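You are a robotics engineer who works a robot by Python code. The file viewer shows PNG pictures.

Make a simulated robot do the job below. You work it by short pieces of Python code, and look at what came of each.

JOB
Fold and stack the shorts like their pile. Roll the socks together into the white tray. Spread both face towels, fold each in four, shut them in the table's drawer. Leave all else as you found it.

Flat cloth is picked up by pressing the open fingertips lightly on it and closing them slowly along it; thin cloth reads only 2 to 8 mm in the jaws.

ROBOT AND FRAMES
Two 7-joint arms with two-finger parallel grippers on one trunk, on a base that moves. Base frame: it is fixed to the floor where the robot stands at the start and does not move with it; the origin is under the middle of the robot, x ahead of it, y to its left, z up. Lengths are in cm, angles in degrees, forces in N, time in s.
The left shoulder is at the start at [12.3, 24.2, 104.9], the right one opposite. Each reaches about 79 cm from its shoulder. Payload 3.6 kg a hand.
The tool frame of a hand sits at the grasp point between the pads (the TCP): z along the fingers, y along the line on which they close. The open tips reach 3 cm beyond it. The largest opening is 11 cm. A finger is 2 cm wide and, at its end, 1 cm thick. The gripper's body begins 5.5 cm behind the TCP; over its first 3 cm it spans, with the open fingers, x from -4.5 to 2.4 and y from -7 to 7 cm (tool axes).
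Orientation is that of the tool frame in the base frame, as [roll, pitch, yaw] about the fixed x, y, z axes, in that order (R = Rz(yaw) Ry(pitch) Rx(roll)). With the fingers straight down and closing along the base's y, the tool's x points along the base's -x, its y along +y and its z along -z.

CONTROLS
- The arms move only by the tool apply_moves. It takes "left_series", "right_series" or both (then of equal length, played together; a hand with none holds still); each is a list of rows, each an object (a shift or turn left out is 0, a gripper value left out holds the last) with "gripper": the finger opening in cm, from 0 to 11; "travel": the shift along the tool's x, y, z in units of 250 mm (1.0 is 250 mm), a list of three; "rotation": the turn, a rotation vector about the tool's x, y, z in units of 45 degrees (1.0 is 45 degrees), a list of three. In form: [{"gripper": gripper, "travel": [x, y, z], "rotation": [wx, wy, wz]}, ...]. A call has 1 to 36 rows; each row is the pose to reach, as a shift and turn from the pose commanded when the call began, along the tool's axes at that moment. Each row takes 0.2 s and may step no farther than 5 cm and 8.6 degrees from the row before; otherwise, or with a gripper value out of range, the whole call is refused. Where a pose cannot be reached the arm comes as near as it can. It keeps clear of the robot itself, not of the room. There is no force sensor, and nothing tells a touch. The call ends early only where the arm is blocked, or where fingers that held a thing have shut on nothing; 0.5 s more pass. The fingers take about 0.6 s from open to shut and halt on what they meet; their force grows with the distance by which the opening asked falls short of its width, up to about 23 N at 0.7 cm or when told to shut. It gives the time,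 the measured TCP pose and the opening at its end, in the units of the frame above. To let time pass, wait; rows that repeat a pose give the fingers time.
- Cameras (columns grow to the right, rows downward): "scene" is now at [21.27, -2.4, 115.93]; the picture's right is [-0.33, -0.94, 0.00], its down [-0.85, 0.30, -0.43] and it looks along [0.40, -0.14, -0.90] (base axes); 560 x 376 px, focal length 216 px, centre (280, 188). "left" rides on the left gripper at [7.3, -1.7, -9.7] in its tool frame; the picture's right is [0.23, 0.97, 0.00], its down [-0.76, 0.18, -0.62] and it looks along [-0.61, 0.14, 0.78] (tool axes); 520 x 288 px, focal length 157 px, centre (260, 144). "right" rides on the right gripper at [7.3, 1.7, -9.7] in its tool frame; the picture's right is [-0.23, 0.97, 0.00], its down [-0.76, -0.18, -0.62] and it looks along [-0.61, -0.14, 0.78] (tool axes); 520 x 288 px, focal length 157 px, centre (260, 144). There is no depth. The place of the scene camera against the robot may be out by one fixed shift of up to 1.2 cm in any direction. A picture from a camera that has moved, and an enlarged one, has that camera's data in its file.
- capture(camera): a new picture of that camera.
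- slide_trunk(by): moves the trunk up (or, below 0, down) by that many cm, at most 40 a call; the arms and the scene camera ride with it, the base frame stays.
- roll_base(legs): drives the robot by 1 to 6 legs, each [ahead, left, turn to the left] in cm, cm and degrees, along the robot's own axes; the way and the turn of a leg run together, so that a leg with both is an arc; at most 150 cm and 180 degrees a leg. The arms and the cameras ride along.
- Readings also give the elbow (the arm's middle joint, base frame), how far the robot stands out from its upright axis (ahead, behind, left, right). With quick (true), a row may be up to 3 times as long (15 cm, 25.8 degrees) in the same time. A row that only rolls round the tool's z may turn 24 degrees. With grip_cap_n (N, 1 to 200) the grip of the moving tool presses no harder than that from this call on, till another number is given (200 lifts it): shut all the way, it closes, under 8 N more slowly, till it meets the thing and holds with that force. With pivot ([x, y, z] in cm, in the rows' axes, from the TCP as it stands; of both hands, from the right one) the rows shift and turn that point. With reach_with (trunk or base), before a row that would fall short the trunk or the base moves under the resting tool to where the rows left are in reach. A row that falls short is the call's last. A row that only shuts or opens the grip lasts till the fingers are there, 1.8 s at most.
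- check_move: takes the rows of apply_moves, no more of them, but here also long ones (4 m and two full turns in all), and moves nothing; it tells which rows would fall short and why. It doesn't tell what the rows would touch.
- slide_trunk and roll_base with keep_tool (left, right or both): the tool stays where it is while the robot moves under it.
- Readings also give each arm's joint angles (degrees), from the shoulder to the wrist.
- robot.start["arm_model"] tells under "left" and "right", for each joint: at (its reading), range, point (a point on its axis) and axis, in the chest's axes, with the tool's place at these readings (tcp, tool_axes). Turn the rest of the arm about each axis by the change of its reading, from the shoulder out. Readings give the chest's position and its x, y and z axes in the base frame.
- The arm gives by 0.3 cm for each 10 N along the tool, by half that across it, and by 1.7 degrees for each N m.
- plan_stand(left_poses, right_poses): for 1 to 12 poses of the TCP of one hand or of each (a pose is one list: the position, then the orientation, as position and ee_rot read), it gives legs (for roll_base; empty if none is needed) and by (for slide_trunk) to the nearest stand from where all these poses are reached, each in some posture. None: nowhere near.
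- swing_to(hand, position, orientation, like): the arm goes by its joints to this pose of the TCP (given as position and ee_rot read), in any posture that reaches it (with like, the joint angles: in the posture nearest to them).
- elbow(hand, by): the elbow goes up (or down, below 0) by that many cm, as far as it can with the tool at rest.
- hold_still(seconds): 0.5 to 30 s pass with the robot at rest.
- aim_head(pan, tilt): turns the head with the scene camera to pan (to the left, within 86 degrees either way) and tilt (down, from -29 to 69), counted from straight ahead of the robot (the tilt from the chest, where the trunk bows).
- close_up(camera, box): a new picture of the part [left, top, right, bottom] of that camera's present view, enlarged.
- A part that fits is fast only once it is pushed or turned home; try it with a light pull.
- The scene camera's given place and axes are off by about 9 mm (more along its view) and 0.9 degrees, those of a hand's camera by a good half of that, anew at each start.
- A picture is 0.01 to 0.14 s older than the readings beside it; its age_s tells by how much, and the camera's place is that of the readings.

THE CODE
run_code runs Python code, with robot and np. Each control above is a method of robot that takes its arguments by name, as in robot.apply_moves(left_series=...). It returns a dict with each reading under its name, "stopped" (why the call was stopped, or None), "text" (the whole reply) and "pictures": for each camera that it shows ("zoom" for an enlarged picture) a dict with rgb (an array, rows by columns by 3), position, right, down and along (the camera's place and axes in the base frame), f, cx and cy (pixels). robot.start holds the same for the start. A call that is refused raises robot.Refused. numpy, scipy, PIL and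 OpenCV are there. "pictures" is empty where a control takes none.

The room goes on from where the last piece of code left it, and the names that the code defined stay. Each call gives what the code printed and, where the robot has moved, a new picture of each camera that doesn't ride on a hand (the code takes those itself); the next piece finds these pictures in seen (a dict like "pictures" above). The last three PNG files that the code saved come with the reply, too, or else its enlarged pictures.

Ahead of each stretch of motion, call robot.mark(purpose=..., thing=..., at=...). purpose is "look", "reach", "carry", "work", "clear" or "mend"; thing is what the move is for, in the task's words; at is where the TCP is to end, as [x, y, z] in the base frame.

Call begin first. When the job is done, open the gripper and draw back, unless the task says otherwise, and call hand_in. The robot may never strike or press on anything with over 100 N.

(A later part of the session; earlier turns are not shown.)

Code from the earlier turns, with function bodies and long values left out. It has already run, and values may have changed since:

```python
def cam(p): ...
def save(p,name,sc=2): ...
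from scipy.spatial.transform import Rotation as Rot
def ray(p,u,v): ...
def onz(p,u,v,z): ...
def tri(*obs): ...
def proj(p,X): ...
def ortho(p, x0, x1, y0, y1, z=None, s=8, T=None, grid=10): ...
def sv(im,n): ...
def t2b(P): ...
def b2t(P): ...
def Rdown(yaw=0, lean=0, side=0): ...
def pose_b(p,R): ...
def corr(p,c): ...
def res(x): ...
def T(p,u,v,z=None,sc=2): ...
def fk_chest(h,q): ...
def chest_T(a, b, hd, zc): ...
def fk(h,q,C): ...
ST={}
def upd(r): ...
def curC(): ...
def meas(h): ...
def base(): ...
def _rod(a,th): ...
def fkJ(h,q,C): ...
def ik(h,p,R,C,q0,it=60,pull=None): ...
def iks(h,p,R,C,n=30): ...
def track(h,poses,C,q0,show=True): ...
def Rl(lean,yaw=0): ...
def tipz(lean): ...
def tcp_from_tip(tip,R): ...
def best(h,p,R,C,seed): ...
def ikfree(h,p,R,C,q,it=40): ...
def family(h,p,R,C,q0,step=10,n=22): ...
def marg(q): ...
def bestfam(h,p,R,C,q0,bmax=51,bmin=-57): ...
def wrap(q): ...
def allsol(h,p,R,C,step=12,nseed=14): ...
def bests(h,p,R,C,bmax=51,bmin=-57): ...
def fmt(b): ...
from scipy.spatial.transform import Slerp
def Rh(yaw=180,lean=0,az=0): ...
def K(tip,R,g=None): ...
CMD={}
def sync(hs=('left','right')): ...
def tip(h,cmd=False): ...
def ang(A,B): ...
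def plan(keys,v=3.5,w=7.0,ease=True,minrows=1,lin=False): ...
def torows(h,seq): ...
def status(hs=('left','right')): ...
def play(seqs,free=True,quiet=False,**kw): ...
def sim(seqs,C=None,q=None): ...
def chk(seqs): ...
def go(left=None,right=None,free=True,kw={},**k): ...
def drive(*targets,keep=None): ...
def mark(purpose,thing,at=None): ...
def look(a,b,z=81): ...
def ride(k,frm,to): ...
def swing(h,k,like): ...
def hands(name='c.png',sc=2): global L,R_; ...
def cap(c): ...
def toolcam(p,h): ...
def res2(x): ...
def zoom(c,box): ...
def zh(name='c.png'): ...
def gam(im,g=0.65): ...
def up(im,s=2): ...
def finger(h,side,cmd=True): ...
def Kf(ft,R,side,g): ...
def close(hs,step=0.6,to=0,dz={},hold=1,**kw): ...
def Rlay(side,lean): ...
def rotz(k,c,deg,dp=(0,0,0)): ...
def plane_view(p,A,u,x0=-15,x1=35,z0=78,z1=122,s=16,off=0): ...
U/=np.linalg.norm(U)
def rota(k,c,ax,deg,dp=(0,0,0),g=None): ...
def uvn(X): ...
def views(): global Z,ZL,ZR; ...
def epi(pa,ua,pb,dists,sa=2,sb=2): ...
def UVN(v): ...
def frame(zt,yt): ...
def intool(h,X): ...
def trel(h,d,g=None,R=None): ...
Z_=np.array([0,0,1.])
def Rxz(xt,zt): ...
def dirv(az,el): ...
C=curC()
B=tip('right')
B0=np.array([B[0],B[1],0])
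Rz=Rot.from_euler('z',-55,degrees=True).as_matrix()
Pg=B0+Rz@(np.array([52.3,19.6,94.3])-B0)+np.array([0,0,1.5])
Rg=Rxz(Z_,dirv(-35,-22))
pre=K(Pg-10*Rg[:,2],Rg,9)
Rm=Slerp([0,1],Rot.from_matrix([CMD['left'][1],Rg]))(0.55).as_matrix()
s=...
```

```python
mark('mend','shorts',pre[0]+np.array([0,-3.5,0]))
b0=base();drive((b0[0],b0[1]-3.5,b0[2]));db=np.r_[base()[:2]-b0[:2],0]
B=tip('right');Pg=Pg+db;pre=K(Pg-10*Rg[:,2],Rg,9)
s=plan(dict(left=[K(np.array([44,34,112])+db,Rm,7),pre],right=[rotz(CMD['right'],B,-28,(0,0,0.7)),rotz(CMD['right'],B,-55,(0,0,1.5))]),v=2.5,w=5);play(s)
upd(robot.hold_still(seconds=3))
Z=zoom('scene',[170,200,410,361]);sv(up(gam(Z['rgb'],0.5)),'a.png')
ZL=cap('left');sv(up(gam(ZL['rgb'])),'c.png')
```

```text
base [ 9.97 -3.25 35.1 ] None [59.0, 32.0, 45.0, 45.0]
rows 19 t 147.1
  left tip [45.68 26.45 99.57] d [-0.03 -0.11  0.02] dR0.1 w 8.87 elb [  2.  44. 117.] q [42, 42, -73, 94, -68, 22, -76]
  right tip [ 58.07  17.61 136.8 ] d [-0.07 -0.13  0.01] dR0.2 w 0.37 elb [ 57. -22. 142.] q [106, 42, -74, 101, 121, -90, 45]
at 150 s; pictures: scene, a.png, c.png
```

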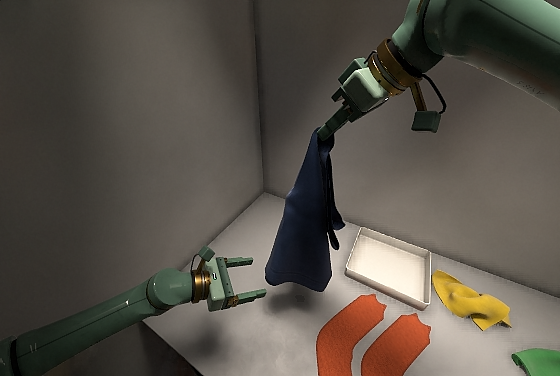

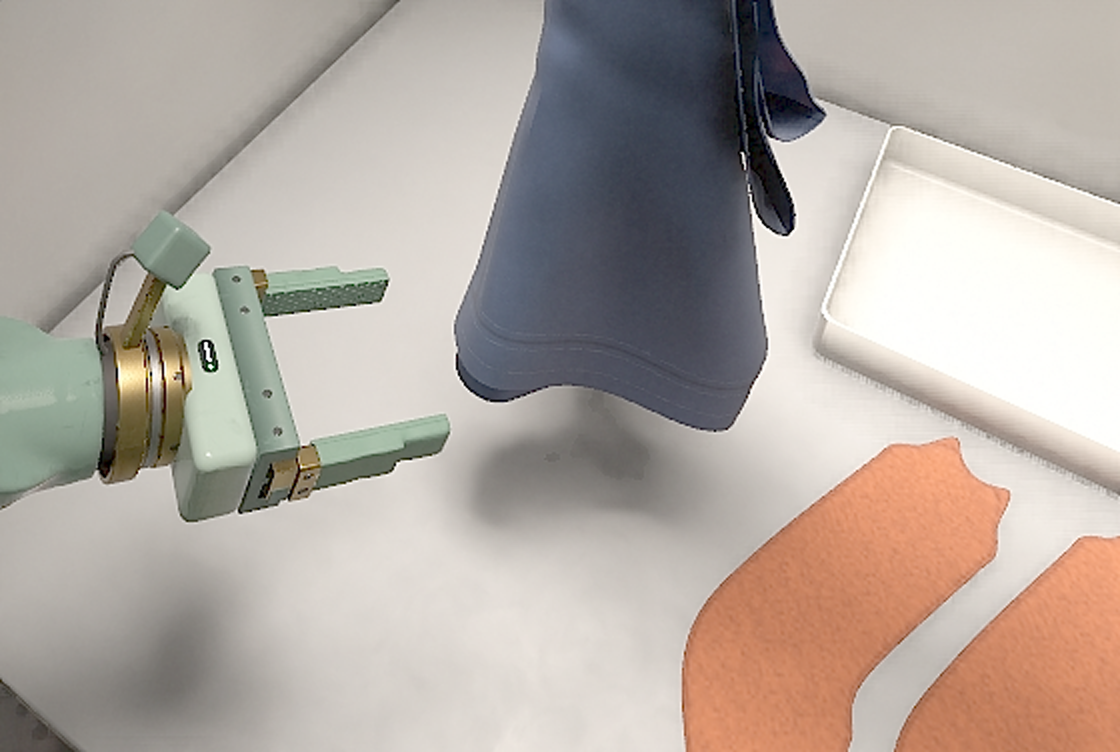

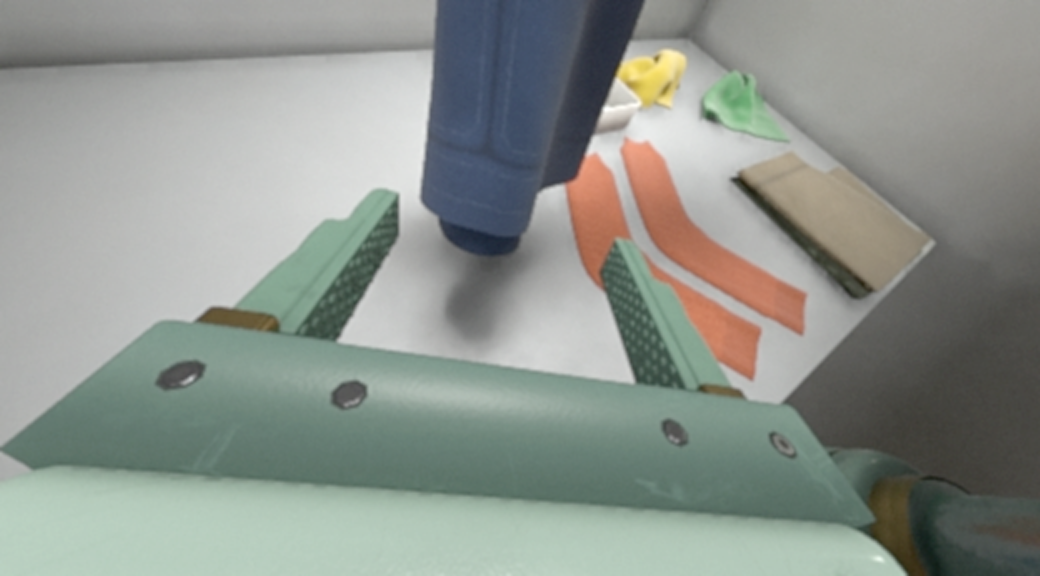

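```python
X,e=tri((Z,455/2,335/2),(ZL,483/2,231/2));print(intool('left',X),e,b2t(X))
X2,e=tri((Z,478/2,270/2),(ZL,492/2,158/2));print(intool('left',X2),e)
o,_=ray(ZL,0,0)
for uv in[(421,200),(529,228),(483,253)]:
    o,d=ray(ZL,uv[0]/2,uv[1]/2);print([intool('left',o+t*d).round(1).tolist() for t in(20,22,24)])
print(np.linalg.norm(X-o))
```

```text
[-1.94 -1.65  7.66] [0.8784899558273783, 0.8784899558273752] [49.59 25.73 96.05]
[ 2.35 -2.18  8.03] [1.3073073364678567, 1.3073073364678558]
[[-2.2, -5.0, 8.8], [-3.0, -5.4, 10.5], [-3.9, -5.8, 12.3]]
[[-2.6, 1.6, 8.8], [-3.5, 1.9, 10.6], [-4.4, 2.2, 12.3]]
[[-4.4, -0.9, 7.9], [-5.5, -0.9, 9.6], [-6.6, -0.9, 11.3]]
18.522646117444754
at 150 s; pictures: none, as the robot has not moved
```

```python
k2=trel('left',[1.4,-1.7,10],9);mark('mend','shorts',k2[0])
s=plan(dict(left=[trel('left',[1.2,-1.7,3.5],9.5),k2]),v=2);sim(s);play(s)
ZL0=cap('left')
go(left=[trel('left',[0,0,0.2],0)],v=0.05,minrows=6,ease=False)
Z=zoom('scene',[170,200,410,361]);sv(up(gam(Z['rgb'],0.5)),'a.png')
ZL=cap('left');sv(np.vstack([up(gam(ZL0['rgb'])),up(gam(ZL['rgb']))]),'c.png')
```

```text
left 0 [ 44.  28. 101.] [ 43.  41. -73.  93. -68.  22. -76.] err0.0 elb [  3.  44. 117.]
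   left 1 [ 46.  28. 101.] [ 44.  38. -73.  90. -69.  23. -76.] err0.0 elb [  4.  43. 116.]
   left 2 [ 48.  27. 100.] [ 45.  35. -73.  86. -69.  23. -76.] err0.0 elb [  6.  42. 116.]
   left 3 [ 49.  27. 100.] [ 46.  31. -74.  82. -69.  24. -76.] err0.0 elb [  8.  42. 116.]
   left 4 [51. 25. 99.] [ 46.  28. -74.  79. -69.  24. -77.] err0.0 elb [  9.  40. 115.]
   left 5 [52. 24. 99.] [ 46.  25. -73.  75. -69.  24. -78.] err0.0 elb [ 10.  39. 115.]
   left 6 [52. 24. 98.] [ 46.  23. -73.  74. -69.  24. -79.] err0.0 elb [ 11.  39. 115.]
   left max elbow b 44 min 39, minz 115 maxerr 0.0 minmarg 46
rows 7 t 152.2
  left tip [54.77 22.22 97.1 ] d [ 0.1   0.   -0.04] dR0.2 w 8.98 elb [ 11.  39. 115.] q [46, 23, -73, 74, -70, 24, -79]
rows 6 t 159.7
  left tip [54.9  22.1  97.04] d [-0.03 -0.01  0.01] dR0.2 w 0.71 elb [ 11.  39. 114.] q [46, 22, -73, 73, -70, 24, -79]
at 160 s; pictures: scene, a.png, c.png
```

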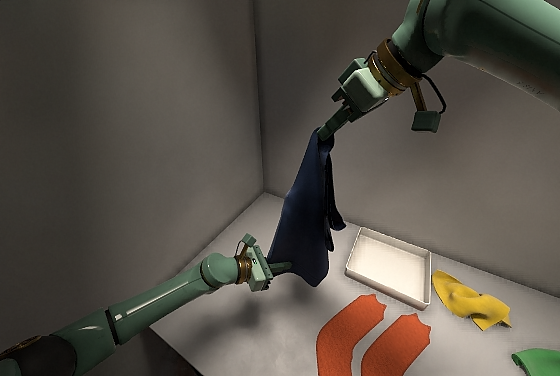

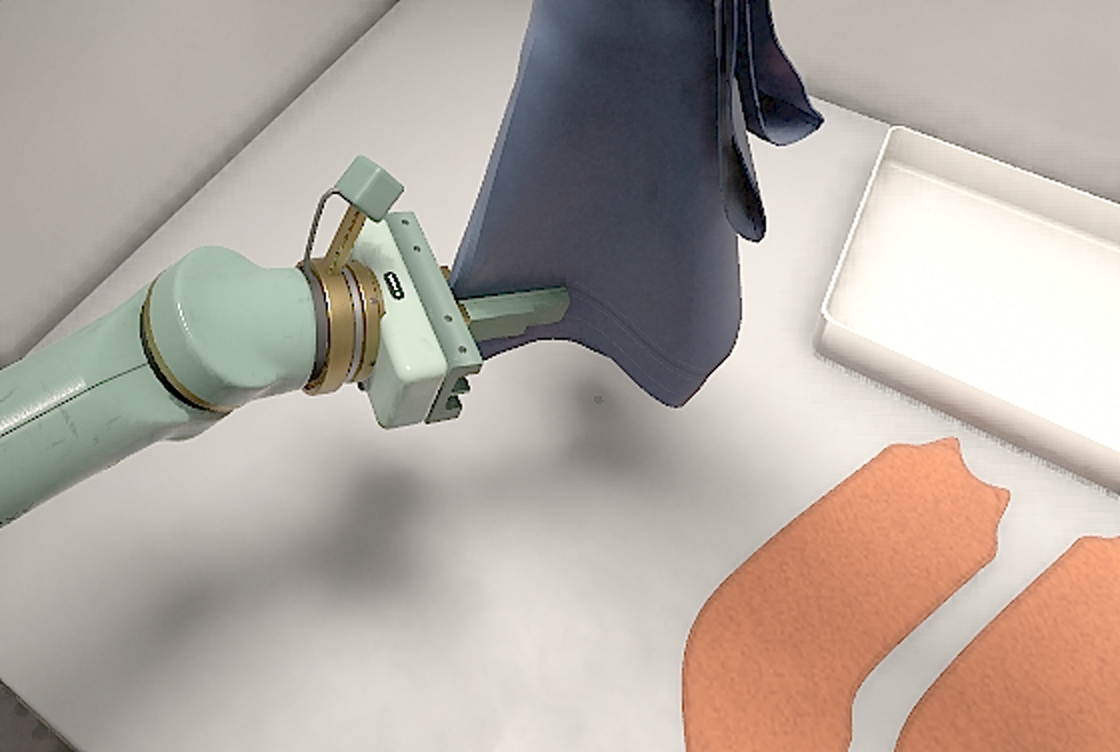

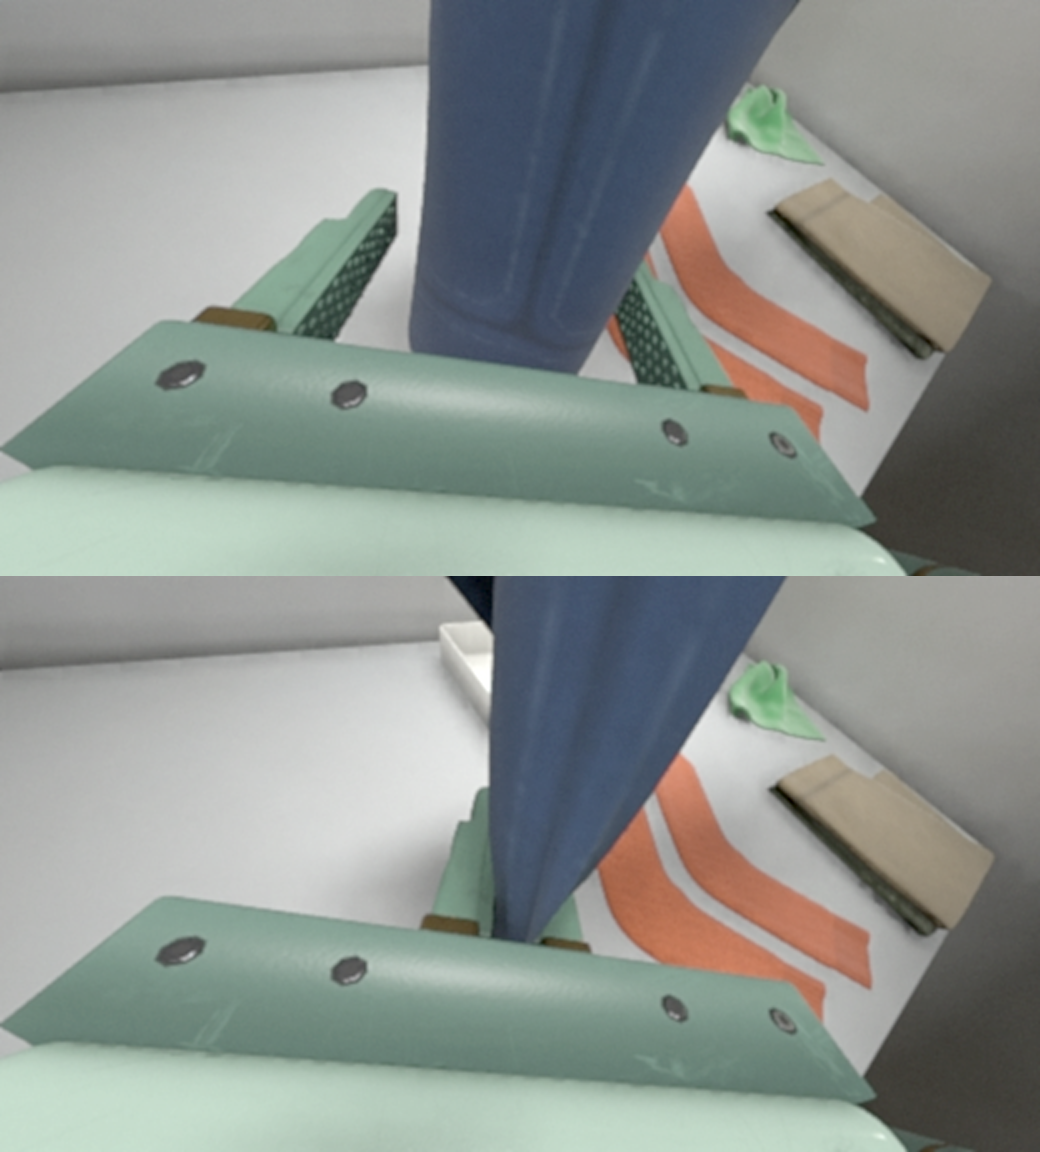

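```python
def Rhang(tl,lean,az=-90):
    e=dirv(az,0);d=-Z_;t=np.radians(tl)
    R=Rxz(np.cos(t)*e+np.sin(t)*d,np.cos(t)*d-np.sin(t)*e)
    return Rot.from_rotvec(np.radians(lean)*e).as_matrix()@R
print(Rhang(22,60)[:,2])
TL,TR=tip('left'),tip('right');m0=(TL+TR)/2;v0=TR-TL;m1=np.array([56,32.5,124.]);v1=np.array([0,-39.6,3.])
RL1,RR1=Rhang(22,15),Rhang(25,15)
def spread_keys(TL,TR,m1,v1,RL1,RR1,n=5,dip=0.8):
    m0=(TL+TR)/2;v0=TR-TL;ks=dict(left=[],right=[]);l0,l1=np.linalg.norm(v0),np.linalg.norm(v1)
    ax=np.cross(v0,v1);an=np.arctan2(np.linalg.norm(ax),v0@v1);ax/=np.linalg.norm(ax)
    sl={h:Slerp([0,1],Rot.from_matrix([CMD[h][1],R])) for h,R in(('left',RL1),('right',RR1))}
    for u in np.linspace(0,1,n+1)[1:]:
        v=Rot.from_rotvec(ax*an*u).apply(v0)/l0*(l0+(l1-l0)*u-dip*np.sin(np.pi*u)**.5);m=m0+(m1-m0)*u
        ks['left'].append(K(m-v/2,sl['left'](u).as_matrix()));ks['right'].append(K(m+v/2,sl['right'](u).as_matrix()))
    return ks
s=plan(spread_keys(TL,TR,m1,v1,RL1,RR1),v=2.5,w=5);sim(s);chk(s)
```

```text
[ 0.8   0.37 -0.46]
   left 0 [53. 25. 99.] [ 48.  23. -75.  73. -71.  25. -78.] err0.0 elb [ 11.  39. 115.]
   left 3 [ 53.  30. 101.] [ 62.  27. -85.  73. -78.  32. -71.] err0.0 elb [ 13.  43. 121.]
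   left 6 [ 53.  35. 105.] [ 74.  28. -92.  71. -85.  43. -73.] err0.0 elb [ 15.  44. 126.]
   left 10 [ 54.  42. 110.] [  88.   25. -100.   64.  -91.   58.  -82.] err0.0 elb [ 17.  44. 133.]
   left 13 [ 54.  46. 115.] [  97.   21. -106.   57.  -96.   68.  -91.] err0.0 elb [ 19.  43. 137.]
   left 16 [ 55.  49. 120.] [ 103.   15. -113.   50. -100.   76. -101.] err0.0 elb [ 21.  41. 140.]
   left 20 [ 55.  51. 125.] [ 109.    9. -119.   43. -105.   82. -112.] err0.0 elb [ 22.  38. 143.]
   left max elbow b 45 min 38, minz 115 maxerr 0.0 minmarg 28
   right 0 [ 58.  15. 139.] [106.  42. -74. 102. 121. -90.  45.] err0.0 elb [ 57. -23. 142.]
   right 3 [ 58.  14. 139.] [107.  45. -74. 104. 123. -93.  44.] err0.0 elb [ 57. -24. 143.]
   right 6 [ 57.  12. 138.] [108.  47. -75. 108. 124. -95.  44.] err0.0 elb [ 57. -25. 142.]
   right 10 [ 57.  10. 136.] [107.  49. -76. 112. 122. -96.  44.] err0.0 elb [ 57. -26. 142.]
   right 13 [ 56.  10. 134.] [105.  49. -77. 115. 119. -96.  44.] err0.0 elb [ 57. -26. 141.]
   right 16 [ 56.  10. 131.] [103.  49. -79. 118. 115. -96.  44.] err0.0 elb [ 57. -26. 140.]
   right 20 [ 55.  11. 128.] [101.  46. -82. 119. 110. -96.  45.] err0.0 elb [ 58. -24. 139.]
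   right max elbow b -23 min -26, minz 139 maxerr 0.0 minmarg 25
every row is in reach
at 160 s; pictures: scene
```

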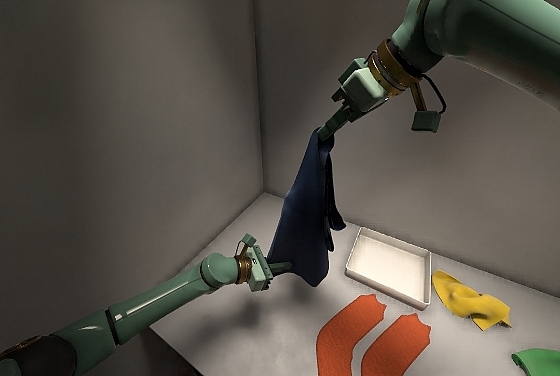

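```python
mark('mend','shorts',[56,52,125])
play(s)
upd(robot.aim_head(pan=0,tilt=38))
S=cap('scene');sv(up(gam(S['rgb'],0.55)),'a.png');hands()
```

```text
rows 21 t 164.3
  left tip [ 55.88  52.34 122.5 ] d [-0.11  0.03 -0.01] dR0.3 w 0.68 elb [ 22.  38. 143.] q [109, 10, -119, 45, -106, 82, -111]
  right tip [ 56.03  12.73 125.5 ] d [ 0.03  0.03 -0.01] dR0.1 w 0.37 elb [ 58. -24. 139.] q [101, 46, -82, 119, 110, -96, 45]
at 166 s; pictures: scene, a.png, c.png
```

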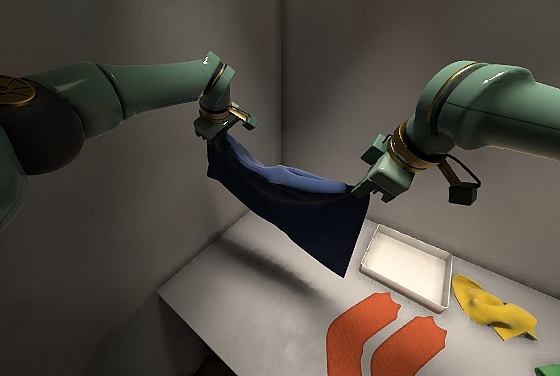

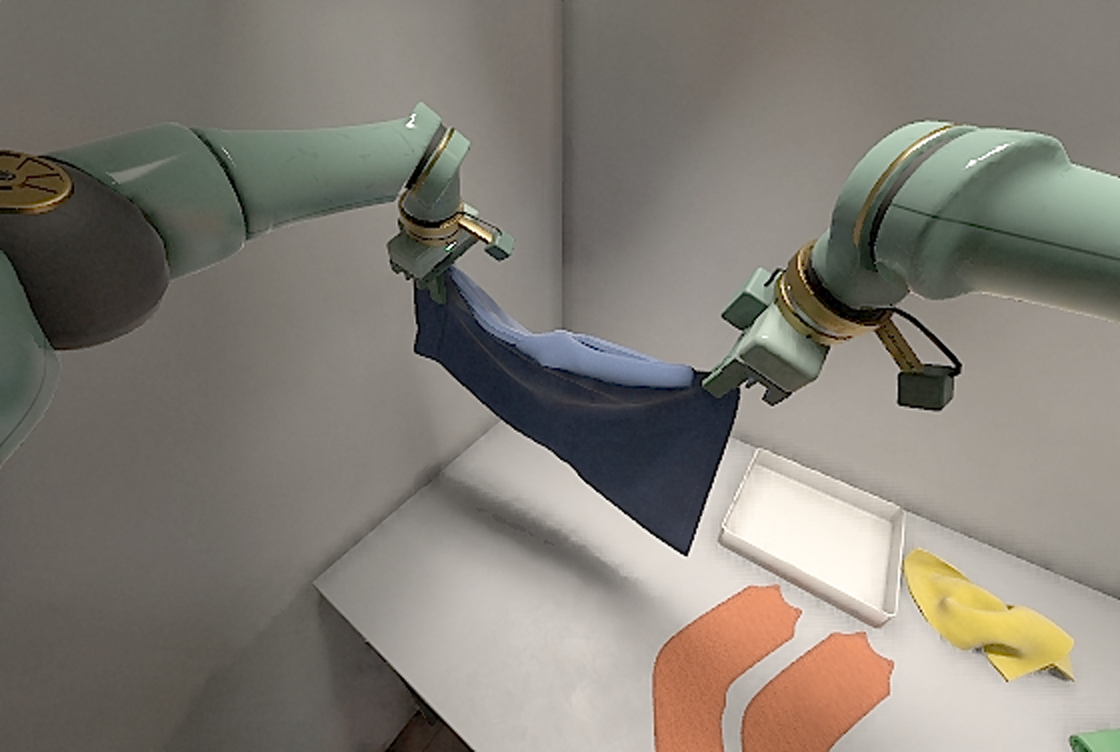

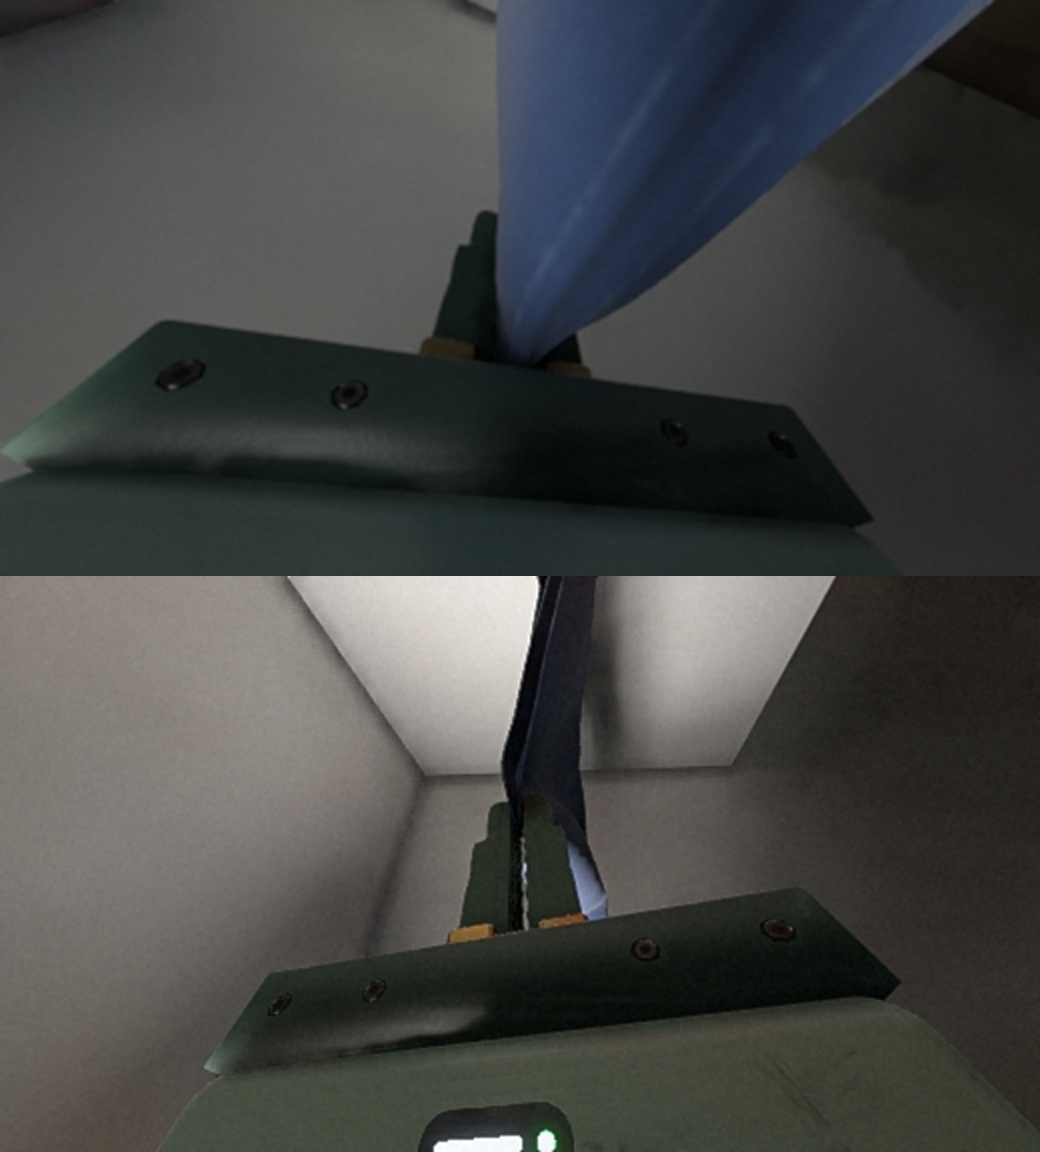

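```python
Z=zoom('scene',[180,110,420,290])
A=tip('left');U=np.array([0,-1.,0])
sv(gam(plane_view(Z,A,U,-12,50,90,135,s=16),0.45),'a.png')
```

```text
at 166 s; pictures: a.png
```

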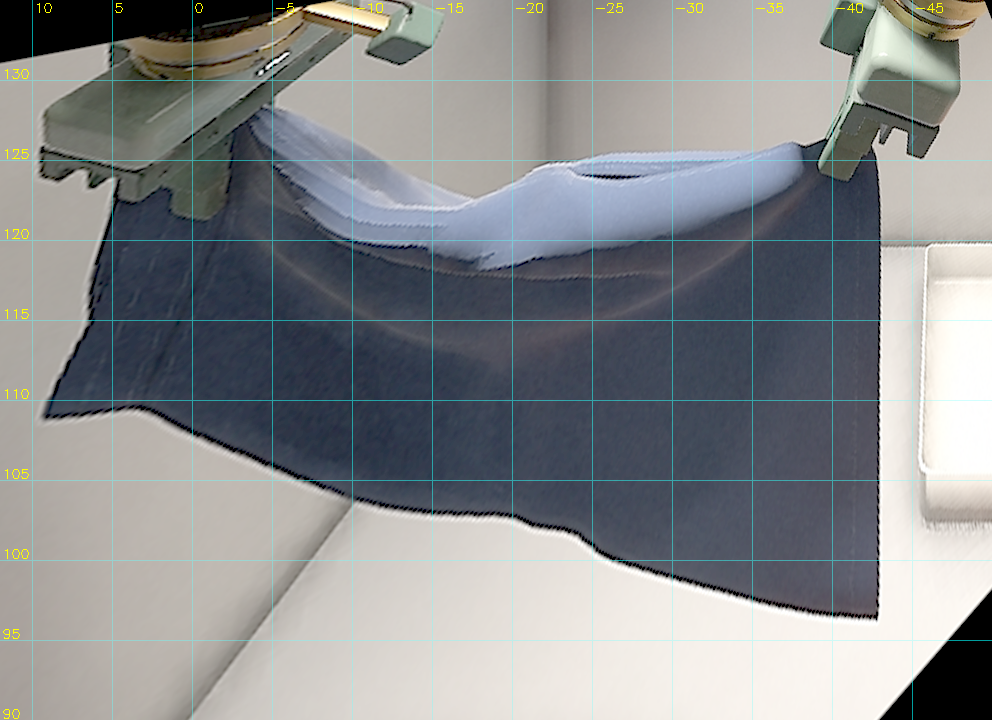

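```python
def simq(seqs,C,q,show=True):
    o={h:track(h,[(x[0],x[1]) for x in s],C,q[h],show) for h,s in seqs.items()}
    for h in o: print('  ',h,'elbow b %.0f..%.0f minz %.0f maxerr %.1f minmarg %.0f'%(min(x[2][1] for x in o[h]),max(x[2][1] for x in o[h]),min(x[2][2] for x in o[h]),max(x[1] for x in o[h]),min(marg(x[0]) for x in o[h])))
    return {h:o[h][-1][0] for h in o}
def curq(): return {h:np.array(ST[h+'_joint angles']) for h in('left','right')}
keep=dict(CMD)
for F4 in[(-8,6,15),(-9,4,18)]:
    print(F4);CMD.update(keep)
    kl=K([61,53,103.5],Rhang(10,48));kr=K([61,13.2,108],Rhang(25,48))
    b0=base();kl0,kr0=ride(kl,F4,b0),ride(kr,F4,b0)
    print(kl0[0],kr0[0])
    s=plan(dict(left=[(kl0[0]+[0,0,17],kl0[1],None)],right=[(kr0[0]+[0,0,17],kr0[1],None)]));q=simq(s,curC(),curq(),False)
    C4=chest_T(*F4,118.5);CMD['left']=kl[:2];CMD['right']=kr[:2]
    q={h:ik(h,CMD[h][0],CMD[h][1],C4,q[h])[0] for h in q}
    s=plan(dict(left=[K([35.5,53,82.5],Rhang(10,60))],right=[K([34,13.2,82.5],Rhang(25,60))]));simq(s,C4,q)
CMD.update(keep)
```

```text
(-8, 6, 15)
[ 56.74  63.35 105.48] [ 70.84  25.33 109.82]
   left elbow b 39..43 minz 137 maxerr 0.0 minmarg 29
   right elbow b -24..-15 minz 134 maxerr 0.0 minmarg 27
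   left 0 [ 58.  52. 105.] [ 107.   33. -110.   62. -119.   44.  -67.] err0.0 elb [ 15.  52. 121.]
   left 2 [ 54.  52. 101.] [ 106.   41. -113.   78. -135.   42.  -50.] err0.0 elb [ 12.  56. 121.]
   left 4 [49. 52. 98.] [ 102.   49. -113.   90. -153.   43.  -36.] err0.0 elb [  9.  58. 119.]
   left 6 [45. 52. 94.] [  77.   58.  -85.   98. -162.   48.  -47.] err0.9 elb [  3.  60. 112.]
   left 8 [40. 52. 90.] [  12.   47.  -15.  108. -162.   51.  -84.] err7.2 elb [-9. 54. 96.]
   left 10 [36. 52. 86.] [   4.   -4.   26.  109. -162.   76. -155.] err10.0 elb [-7. 31. 87.]
   left 12 [33. 52. 84.] [  -3.   31.   -1.  110. -162.   40. -101.] err3.4 elb [-14.  46.  91.]
   right 0 [ 58.  12. 109.] [ 90.  34. -75.  96.  67. -74.   1.] err0.0 elb [ 35. -23. 115.]
   right 2 [ 54.  12. 105.] [ 85.  36. -78. 107.  57. -77.  12.] err0.0 elb [ 35. -24. 113.]
   right 4 [ 49.  12. 100.] [ 78.  37. -81. 116.  46. -82.  22.] err0.0 elb [ 34. -25. 109.]
   right 6 [44. 12. 96.] [ 70.  36. -85. 123.  35. -88.  30.] err0.0 elb [ 32. -25. 106.]
   right 8 [39. 12. 91.] [ 62.  34. -90. 125.  23. -94.  36.] err0.0 elb [ 30. -25. 102.]
   right 10 [35. 12. 87.] [ 54.  32. -95. 124.  11. -98.  41.] err0.0 elb [ 28. -24.  98.]
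   right 12 [32. 12. 84.] [  49.   30.  -99.  122.    4. -100.   45.] err0.0 elb [ 26. -23.  96.]
   left elbow b 31..60 minz 87 maxerr 10.0 minmarg 2
   right elbow b -25..-23 minz 96 maxerr 0.0 minmarg 19
(-9, 4, 18)
[ 60.53  63.02 105.48] [ 72.62  24.32 109.82]
   left elbow b 37..40 minz 135 maxerr 1.1 minmarg 11
   right elbow b -24..-15 minz 134 maxerr 0.0 minmarg 27
   left 0 [ 58.  52. 105.] [ 104.   24. -109.   48. -108.   42.  -80.] err0.0 elb [ 15.  48. 120.]
   left 2 [ 54.  52. 101.] [ 105.   34. -114.   67. -124.   37.  -58.] err0.0 elb [ 12.  52. 120.]
   left 4 [49. 52. 98.] [ 102.   43. -114.   81. -145.   37.  -39.] err0.0 elb [  8.  55. 119.]
   left 6 [45. 52. 94.] [  82.   52.  -92.   92. -162.   44.  -43.] err0.0 elb [  3.  57. 112.]
   left 8 [40. 52. 90.] [  38.   60.  -48.   99. -162.   42.  -59.] err8.1 elb [ -8.  57. 104.]
   left 10 [36. 52. 86.] [  12.    5.   17.  102. -162.   67. -144.] err5.0 elb [-6. 34. 87.]
   left 12 [33. 52. 84.] [   7.   11.   12.  104. -162.   57. -133.] err1.8 elb [-9. 36. 88.]
   right 0 [ 58.  12. 109.] [ 91.  35. -76.  95.  66. -75.   2.] err0.0 elb [ 36. -23. 115.]
   right 2 [ 54.  12. 105.] [ 85.  37. -78. 106.  57. -78.  13.] err0.0 elb [ 35. -24. 113.]
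   right 4 [ 49.  12. 100.] [ 79.  38. -81. 115.  46. -83.  23.] err0.0 elb [ 34. -25. 110.]
   right 6 [44. 12. 96.] [ 71.  37. -85. 121.  35. -89.  32.] err0.0 elb [ 33. -25. 106.]
   right 8 [39. 12. 91.] [ 63.  34. -90. 124.  24. -95.  38.] err0.0 elb [ 31. -24. 102.]
   right 10 [35. 12. 87.] [  55.   31.  -95.  123.   13. -100.   44.] err0.0 elb [ 29. -23.  99.]
   right 12 [32. 12. 84.] [  50.   29.  -98.  120.    6. -103.   47.] err0.0 elb [ 27. -23.  97.]
   left elbow b 34..57 minz 87 maxerr 8.1 minmarg 2
   right elbow b -25..-23 minz 97 maxerr 0.0 minmarg 20
at 166 s; pictures: none, as the robot has not moved
```

```python
keep=dict(CMD)
for F4 in[(3,1,20),(4,-1,22)]:
    print(F4);CMD.update(keep)
    kl=K([64.5,53,104],Rhang(10,45));kr=K([64.5,13.2,108.5],Rhang(25,45))
    b0=base();kl0,kr0=ride(kl,F4,b0),ride(kr,F4,b0)
    C4=chest_T(*F4,118.5);CMD['left']=kl[:2];CMD['right']=kr[:2]
    q={h:ik(h,CMD[h][0],CMD[h][1],C4,curq()[h])[0] for h in('left','right')}
    s=plan(dict(left=[K([52.5,53,89.5],Rhang(12,40)),K([44,53,82.3],Rhang(10,42))],right=[K([52.5,13.4,95.5],Rhang(25,45)),K([42.5,13.2,82],Rhang(25,55))]));simq(s,C4,q)
CMD.update(keep)
```

```text
(3, 1, 20)
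   left 0 [ 61.  52. 105.] [ 109.   39. -109.   71. -117.   48.  -75.] err0.0 elb [ 20.  51. 122.]
   left 1 [ 60.  52. 102.] [ 108.   42. -111.   77. -122.   47.  -69.] err0.0 elb [ 18.  52. 121.]
   left 3 [55. 52. 97.] [ 104.   48. -114.   87. -133.   46.  -58.] err0.0 elb [ 16.  54. 119.]
   left 5 [51. 52. 92.] [ 101.   53. -115.   94. -143.   46.  -51.] err0.0 elb [ 13.  55. 118.]
   left 7 [47. 52. 89.] [  96.   58. -115.   99. -153.   44.  -43.] err0.0 elb [ 11.  56. 116.]
   left 9 [44. 52. 86.] [  90.   62. -115.  103. -162.   41.  -37.] err0.0 elb [  8.  57. 115.]
   left 11 [42. 52. 84.] [  70.   67.  -92.  105. -163.   44.  -48.] err0.0 elb [  4.  56. 111.]
   right 0 [ 62.  12. 110.] [ 95.  35. -79. 110.  72. -89.  23.] err0.0 elb [ 49. -25. 117.]
   right 1 [ 60.  12. 108.] [ 93.  35. -81. 114.  70. -90.  27.] err0.0 elb [ 49. -25. 116.]
   right 3 [ 55.  12. 103.] [ 88.  34. -85. 121.  63. -95.  38.] err0.0 elb [ 49. -24. 114.]
   right 5 [51. 12. 98.] [  82.   32.  -90.  126.   55. -101.   47.] err0.0 elb [ 48. -23. 110.]
   right 7 [47. 12. 93.] [  73.   28.  -97.  128.   43. -108.   55.] err0.0 elb [ 47. -22. 106.]
   right 9 [43. 12. 87.] [  65.   24. -105.  125.   30. -114.   62.] err0.0 elb [ 44. -20. 101.]
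   right 11 [40. 12. 84.] [  60.   21. -109.  120.   23. -116.   65.] err0.0 elb [ 42. -19.  99.]
   left elbow b 51..57 minz 111 maxerr 0.0 minmarg 1
   right elbow b -25..-19 minz 99 maxerr 0.0 minmarg 16
(4, -1, 22)
   left 0 [ 61.  52. 105.] [ 107.   38. -107.   68. -114.   47.  -80.] err0.0 elb [ 20.  49. 122.]
   left 1 [ 60.  52. 102.] [ 106.   41. -109.   74. -119.   46.  -74.] err0.0 elb [ 18.  51. 121.]
   left 3 [55. 52. 97.] [ 103.   47. -112.   84. -130.   44.  -63.] err0.0 elb [ 15.  52. 119.]
   left 5 [51. 52. 92.] [ 100.   52. -114.   91. -140.   44.  -55.] err0.0 elb [ 13.  53. 118.]
   left 7 [47. 52. 89.] [  95.   57. -114.   96. -149.   41.  -48.] err0.0 elb [ 10.  54. 116.]
   left 9 [44. 52. 86.] [  89.   62. -113.  100. -157.   38.  -42.] err0.0 elb [  7.  55. 114.]
   left 11 [42. 52. 84.] [  86.   64. -112.  102. -161.   36.  -39.] err0.0 elb [  6.  55. 114.]
   right 0 [ 62.  12. 110.] [ 96.  34. -81. 111.  73. -92.  27.] err0.0 elb [ 51. -25. 118.]
   right 1 [ 60.  12. 108.] [ 94.  34. -82. 115.  70. -93.  32.] err0.0 elb [ 51. -25. 117.]
   right 3 [ 55.  12. 103.] [ 89.  33. -86. 122.  64. -98.  43.] err0.0 elb [ 51. -24. 114.]
   right 5 [51. 12. 98.] [  83.   30.  -92.  126.   57. -104.   52.] err0.0 elb [ 50. -23. 111.]
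   right 7 [47. 12. 93.] [  75.   25.  -99.  127.   46. -113.   61.] err0.0 elb [ 49. -21. 106.]
   right 9 [43. 12. 87.] [  66.   20. -107.  124.   34. -119.   68.] err0.0 elb [ 46. -19. 102.]
   right 11 [40. 12. 84.] [  61.   17. -111.  119.   28. -121.   71.] err0.0 elb [ 44. -18.  99.]
   left elbow b 49..55 minz 114 maxerr 0.0 minmarg 3
   right elbow b -25..-18 minz 99 maxerr 0.0 minmarg 17
at 166 s; pictures: none, as the robot has not moved
```

```python
keep=dict(CMD);F4=(-1,0,21)
kl=K([64.5,53,104],Rhang(10,48));kr=K([64.5,13.2,108.5],Rhang(25,45))
C4=chest_T(*F4,118.5);CMD['left']=kl[:2];CMD['right']=kr[:2]
q={h:ik(h,CMD[h][0],CMD[h][1],C4,curq()[h])[0] for h in('left','right')}
s=plan(dict(left=[K([60.5,53,95],Rhang(12,46)),K([57.5,53,88],Rhang(11,46)),K([53,53,82.3],Rhang(10,48))],right=[K([60.5,13.6,102.5],Rhang(25,45)),K([57.5,13.2,91.5],Rhang(25,50)),K([51.5,13.2,82],Rhang(25,55))]));simq(s,C4,q)
CMD.update(keep)
b0=base();kl0,kr0=ride(kl,F4,b0),ride(kr,F4,b0);print(kl0[0],kr0[0])
```

```text
left 0 [ 62.  52. 105.] [ 103.   29. -104.   53. -110.   43.  -84.] err0.0 elb [ 19.  47. 120.]
   left 1 [ 60.  52. 102.] [ 102.   31. -106.   58. -115.   41.  -77.] err0.0 elb [ 18.  48. 119.]
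   left 3 [58. 52. 96.] [  98.   35. -109.   65. -125.   38.  -65.] err0.0 elb [ 17.  49. 117.]
   left 5 [56. 52. 92.] [  94.   37. -109.   67. -131.   34.  -58.] err0.0 elb [ 16.  50. 115.]
   left 6 [55. 52. 90.] [  91.   38. -109.   68. -135.   33.  -55.] err0.0 elb [ 15.  50. 114.]
   left 8 [53. 52. 86.] [  86.   41. -106.   72. -146.   30.  -46.] err0.0 elb [ 13.  51. 112.]
   left 10 [51. 52. 84.] [  81.   44. -104.   75. -154.   29.  -41.] err0.0 elb [ 11.  52. 110.]
   right 0 [ 62.  12. 110.] [ 94.  34. -77. 100.  71. -84.  14.] err0.0 elb [ 45. -24. 117.]
   right 1 [ 61.  12. 108.] [ 92.  34. -78. 103.  69. -84.  17.] err0.0 elb [ 45. -24. 116.]
   right 3 [ 58.  12. 103.] [ 87.  34. -81. 108.  61. -84.  24.] err0.0 elb [ 45. -25. 113.]
   right 5 [56. 12. 96.] [ 78.  34. -86. 110.  45. -82.  29.] err0.0 elb [ 44. -25. 109.]
   right 6 [55. 12. 93.] [ 74.  34. -88. 110.  37. -81.  31.] err0.0 elb [ 43. -25. 107.]
   right 8 [52. 12. 87.] [ 66.  31. -92. 109.  23. -83.  38.] err0.0 elb [ 41. -24. 103.]
   right 10 [49. 12. 84.] [ 61.  29. -95. 107.  15. -85.  42.] err0.0 elb [ 40. -24. 101.]
   left elbow b 47..52 minz 110 maxerr 0.0 minmarg 10
   right elbow b -25..-24 minz 101 maxerr 0.0 minmarg 34
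[ 58.59  63.07 105.98] [ 68.73  23.81 110.42]
at 166 s; pictures: none, as the robot has not moved
```

```python
mark('mend','shorts',kl[0])
drive(F4)
r=upd(robot.slide_trunk(by=-11));print(r['stopped']);sync();status()
s=plan(dict(left=[K([64.5,53,107],Rhang(10,45))],right=[K([64.5,13.2,111],Rhang(25,42))]),v=2.5,w=5);sim(s);chk(s)
```

```text
base [-1.36  0.93 20.9 ] None [71.0, 32.0, 35.0, 51.0]
None
  left tip [ 56.93  42.73 111.68] d [0. 0. 0.] dR0.0 w 0.68 elb [ 21.  40. 134.] q [116, 14, -119, 56, -107, 82, -105]
  right tip [ 47.27   4.33 114.65] d [0. 0. 0.] dR0.0 w 0.37 elb [ 41. -32. 129.] q [106, 48, -82, 124, 111, -97, 49]
   left 0 [ 56.  42. 114.] [ 115.   15. -119.   56. -107.   80. -104.] err0.0 elb [ 21.  41. 133.]
   left 1 [ 57.  43. 114.] [ 114.   17. -118.   55. -107.   77. -102.] err0.0 elb [ 21.  41. 133.]
   left 3 [ 58.  46. 112.] [ 110.   19. -114.   53. -108.   68.  -98.] err0.0 elb [ 21.  43. 131.]
   left 4 [ 59.  47. 112.] [ 108.   21. -113.   51. -107.   64.  -97.] err0.0 elb [ 20.  43. 130.]
   left 6 [ 61.  50. 110.] [ 103.   22. -108.   46. -106.   55.  -95.] err0.0 elb [ 20.  44. 127.]
   left 7 [ 61.  51. 110.] [ 100.   22. -106.   42. -104.   51.  -96.] err0.0 elb [ 21.  44. 126.]
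   left 9 [ 62.  52. 109.] [  97.   21. -102.   36. -101.   46.  -98.] err0.0 elb [ 21.  44. 125.]
   left max elbow b 44 min 41, minz 125 maxerr 0.0 minmarg 28
   right 0 [ 47.   4. 117.] [105.  47. -82. 123. 109. -96.  47.] err0.0 elb [ 42. -32. 129.]
   right 1 [ 49.   5. 117.] [103.  45. -82. 120. 105. -96.  44.] err0.0 elb [ 42. -31. 128.]
   right 3 [ 53.   7. 116.] [ 99.  42. -81. 114.  96. -93.  35.] err0.0 elb [ 43. -29. 126.]
   right 4 [ 54.   8. 115.] [ 97.  40. -81. 110.  91. -91.  30.] err0.0 elb [ 43. -28. 126.]
   right 6 [ 58.  10. 114.] [ 93.  37. -80. 103.  81. -85.  20.] err0.0 elb [ 43. -26. 124.]
   right 7 [ 60.  11. 114.] [ 92.  35. -80.  99.  77. -81.  15.] err0.0 elb [ 44. -25. 123.]
   right 9 [ 63.  12. 113.] [ 90.  33. -80.  93.  72. -76.   9.] err0.0 elb [ 44. -24. 122.]
   right max elbow b -24 min -32, minz 122 maxerr 0.0 minmarg 21
every row is in reach
at 169 s; pictures: scene
```

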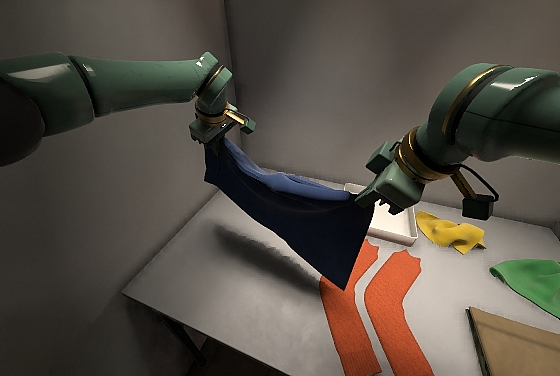

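```python
play(s)
Z=zoom('scene',[150,110,410,285]);sv(up(gam(Z['rgb'],0.5)),'a.png');hands()
A=tip('left');sv(gam(plane_view(Z,A+np.array([1.5,0,0]),U,-12,50,75,120,s=14),0.45),'b.png')
```

```text
rows 10 t 174.2
  left tip [ 64.61  53.04 106.83] d [ 0.1   0.03 -0.17] dR0.2 w 0.68 elb [ 21.  44. 125.] q [97, 21, -102, 37, -102, 45, -98]
  right tip [ 64.67  13.15 110.93] d [ 0.15 -0.04 -0.08] dR0.4 w 0.37 elb [ 44. -24. 122.] q [90, 33, -80, 94, 71, -77, 9]
at 175 s; pictures: scene, a.png, c.png, b.png
```

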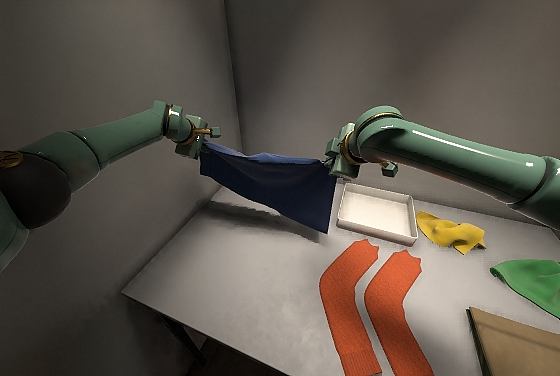

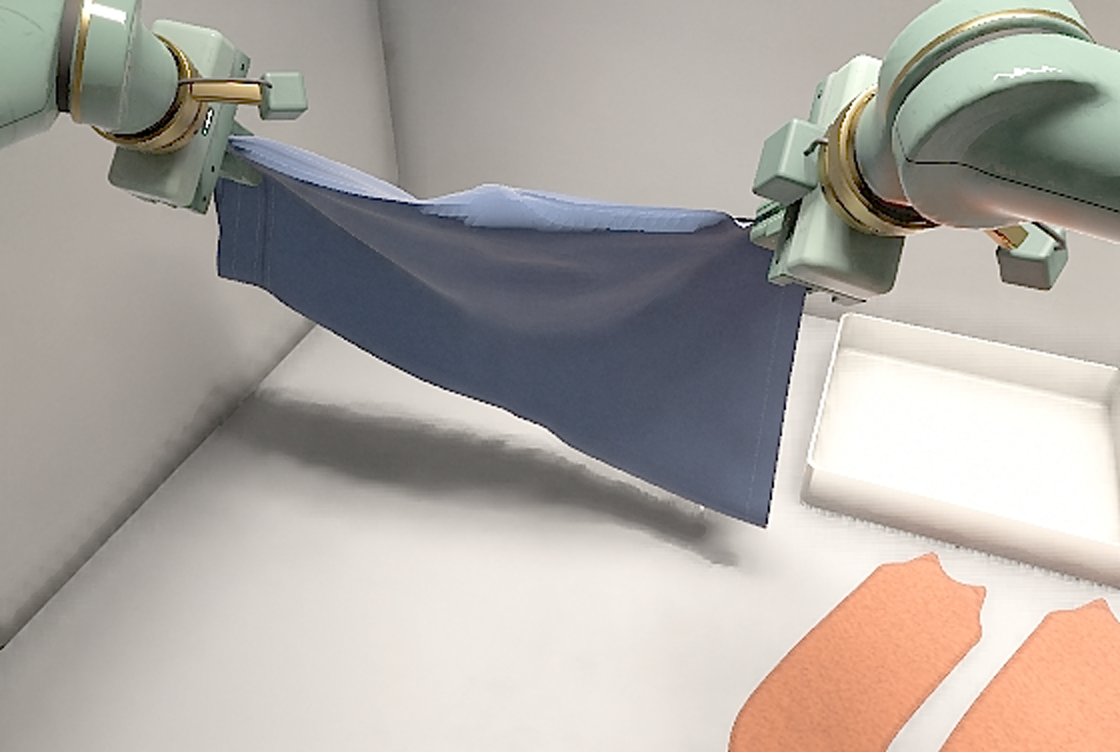

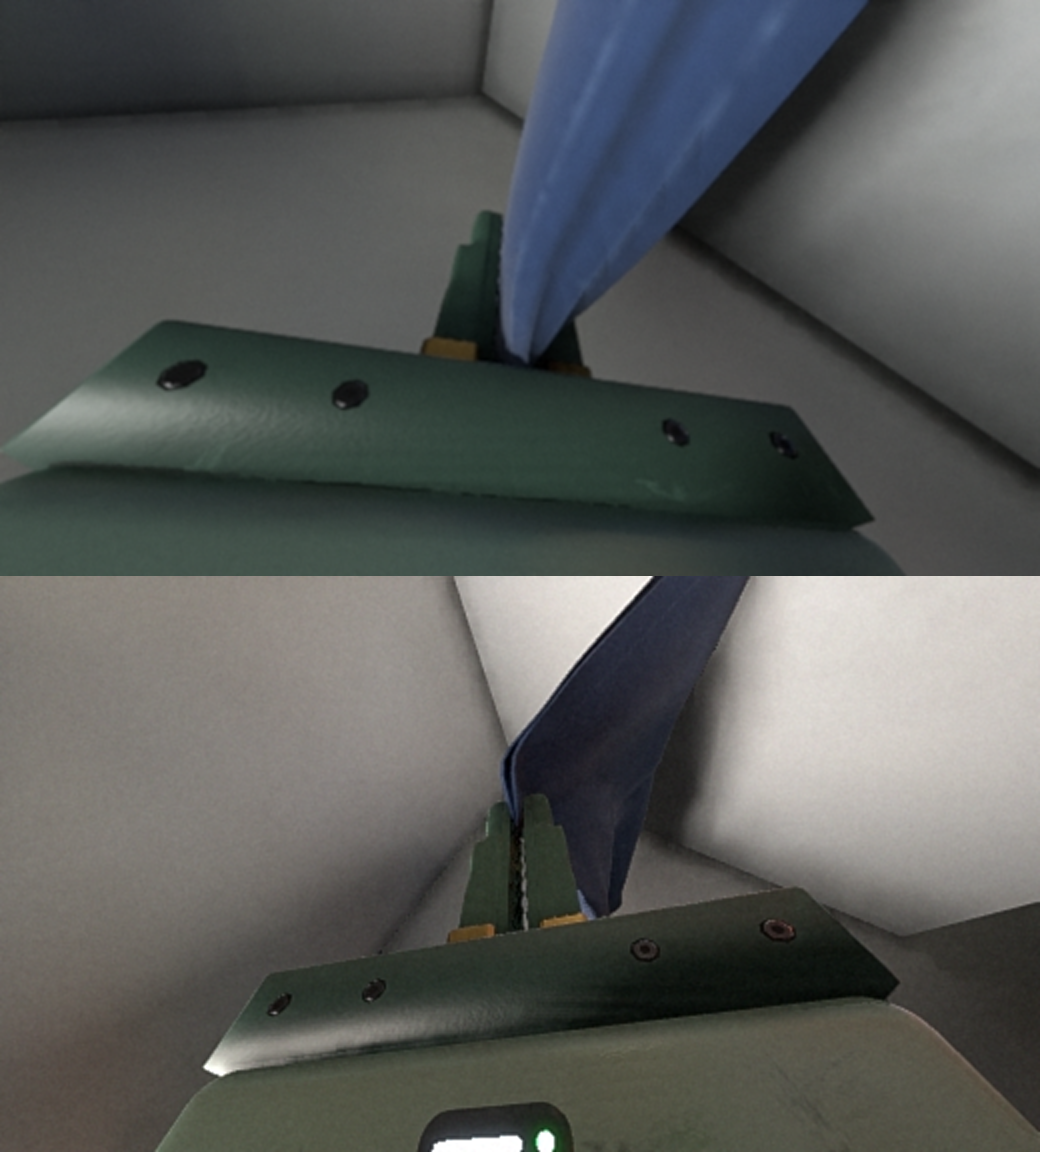

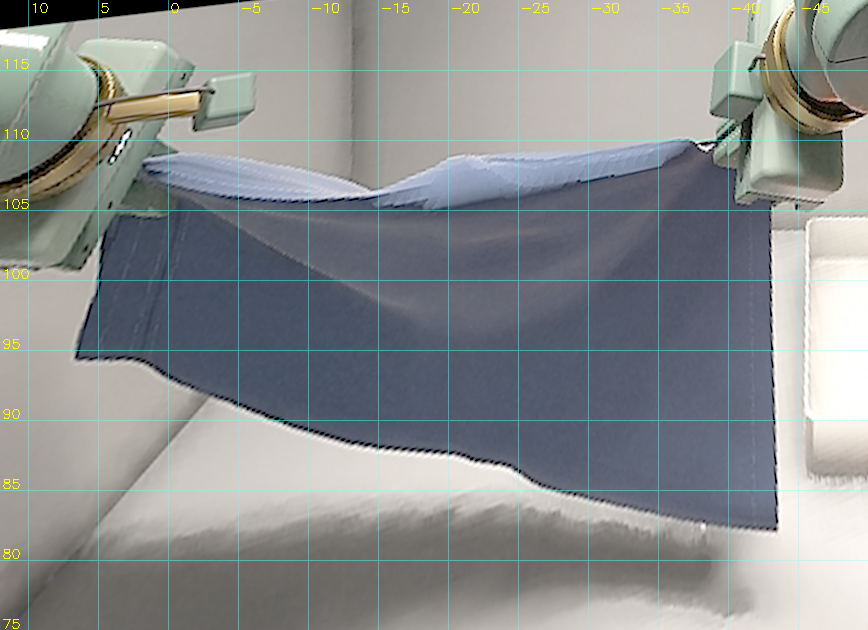

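```python
mark('mend','shorts',[33,53,84])
go(left=[K([63.5,53,103],Rhang(10,46)),K([60.5,53,95.5],Rhang(12,46))],right=[K([63.5,13.3,108],Rhang(25,43)),K([60,13.6,103],Rhang(25,45))],v=2,w=5)
b0=base();drive((b0[0]-9,b0[1],b0[2]))
o=tip('left')[0]-60.5
go(left=[K([57.5+o,53,88],Rhang(11,46))],right=[K([57+o,13.1,92.5],Rhang(25,45))],v=2,w=5)
b0=base();drive((b0[0]-9,b0[1],b0[2]));status()
S=cap('scene');sv(up(gam(S['rgb'],0.55)),'a.png');sv(gam(ortho(S,20,75,0,64,z=80.7,s=12,T=t2b,grid=5)),'b.png')
```

```text
rows 8 t 176.6
  left tip [60.46 52.98 95.48] d [-0.04 -0.02 -0.02] dR0.1 w 0.68 elb [ 18.  47. 120.] q [89, 29, -108, 54, -122, 32, -67]
  right tip [ 59.96  13.64 102.97] d [-0.02  0.04 -0.01] dR0.5 w 0.37 elb [ 43. -24. 118.] q [82, 33, -86, 103, 55, -76, 22]
base [-10.12   0.32  21.  ] None [77.0, 32.0, 44.0, 45.0]
rows 7 t 180.1
  left tip [48.34 53.02 88.  ] d [-0.05  0.    0.  ] dR0.3 w 0.68 elb [  7.  47. 116.] q [81, 31, -107, 54, -132, 25, -56]
  right tip [47.81 13.14 92.57] d [-0.08  0.05  0.08] dR0.2 w 0.37 elb [ 32. -25. 112.] q [70, 32, -90, 102, 37, -72, 28]
base [-19.08   0.15  20.6 ] None [75.0, 32.0, 45.0, 44.0]
  left tip [39.25 53.16 88.01] d [0. 0. 0.] dR0.0 w 0.68 elb [ -2.  47. 116.] q [81, 31, -107, 54, -131, 25, -57]
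  right tip [38.8  13.3  92.54] d [0. 0. 0.] dR0.0 w 0.37 elb [ 23. -24. 112.] q [70, 32, -90, 102, 36, -72, 29]
at 182 s; pictures: scene, a.png, b.png
```

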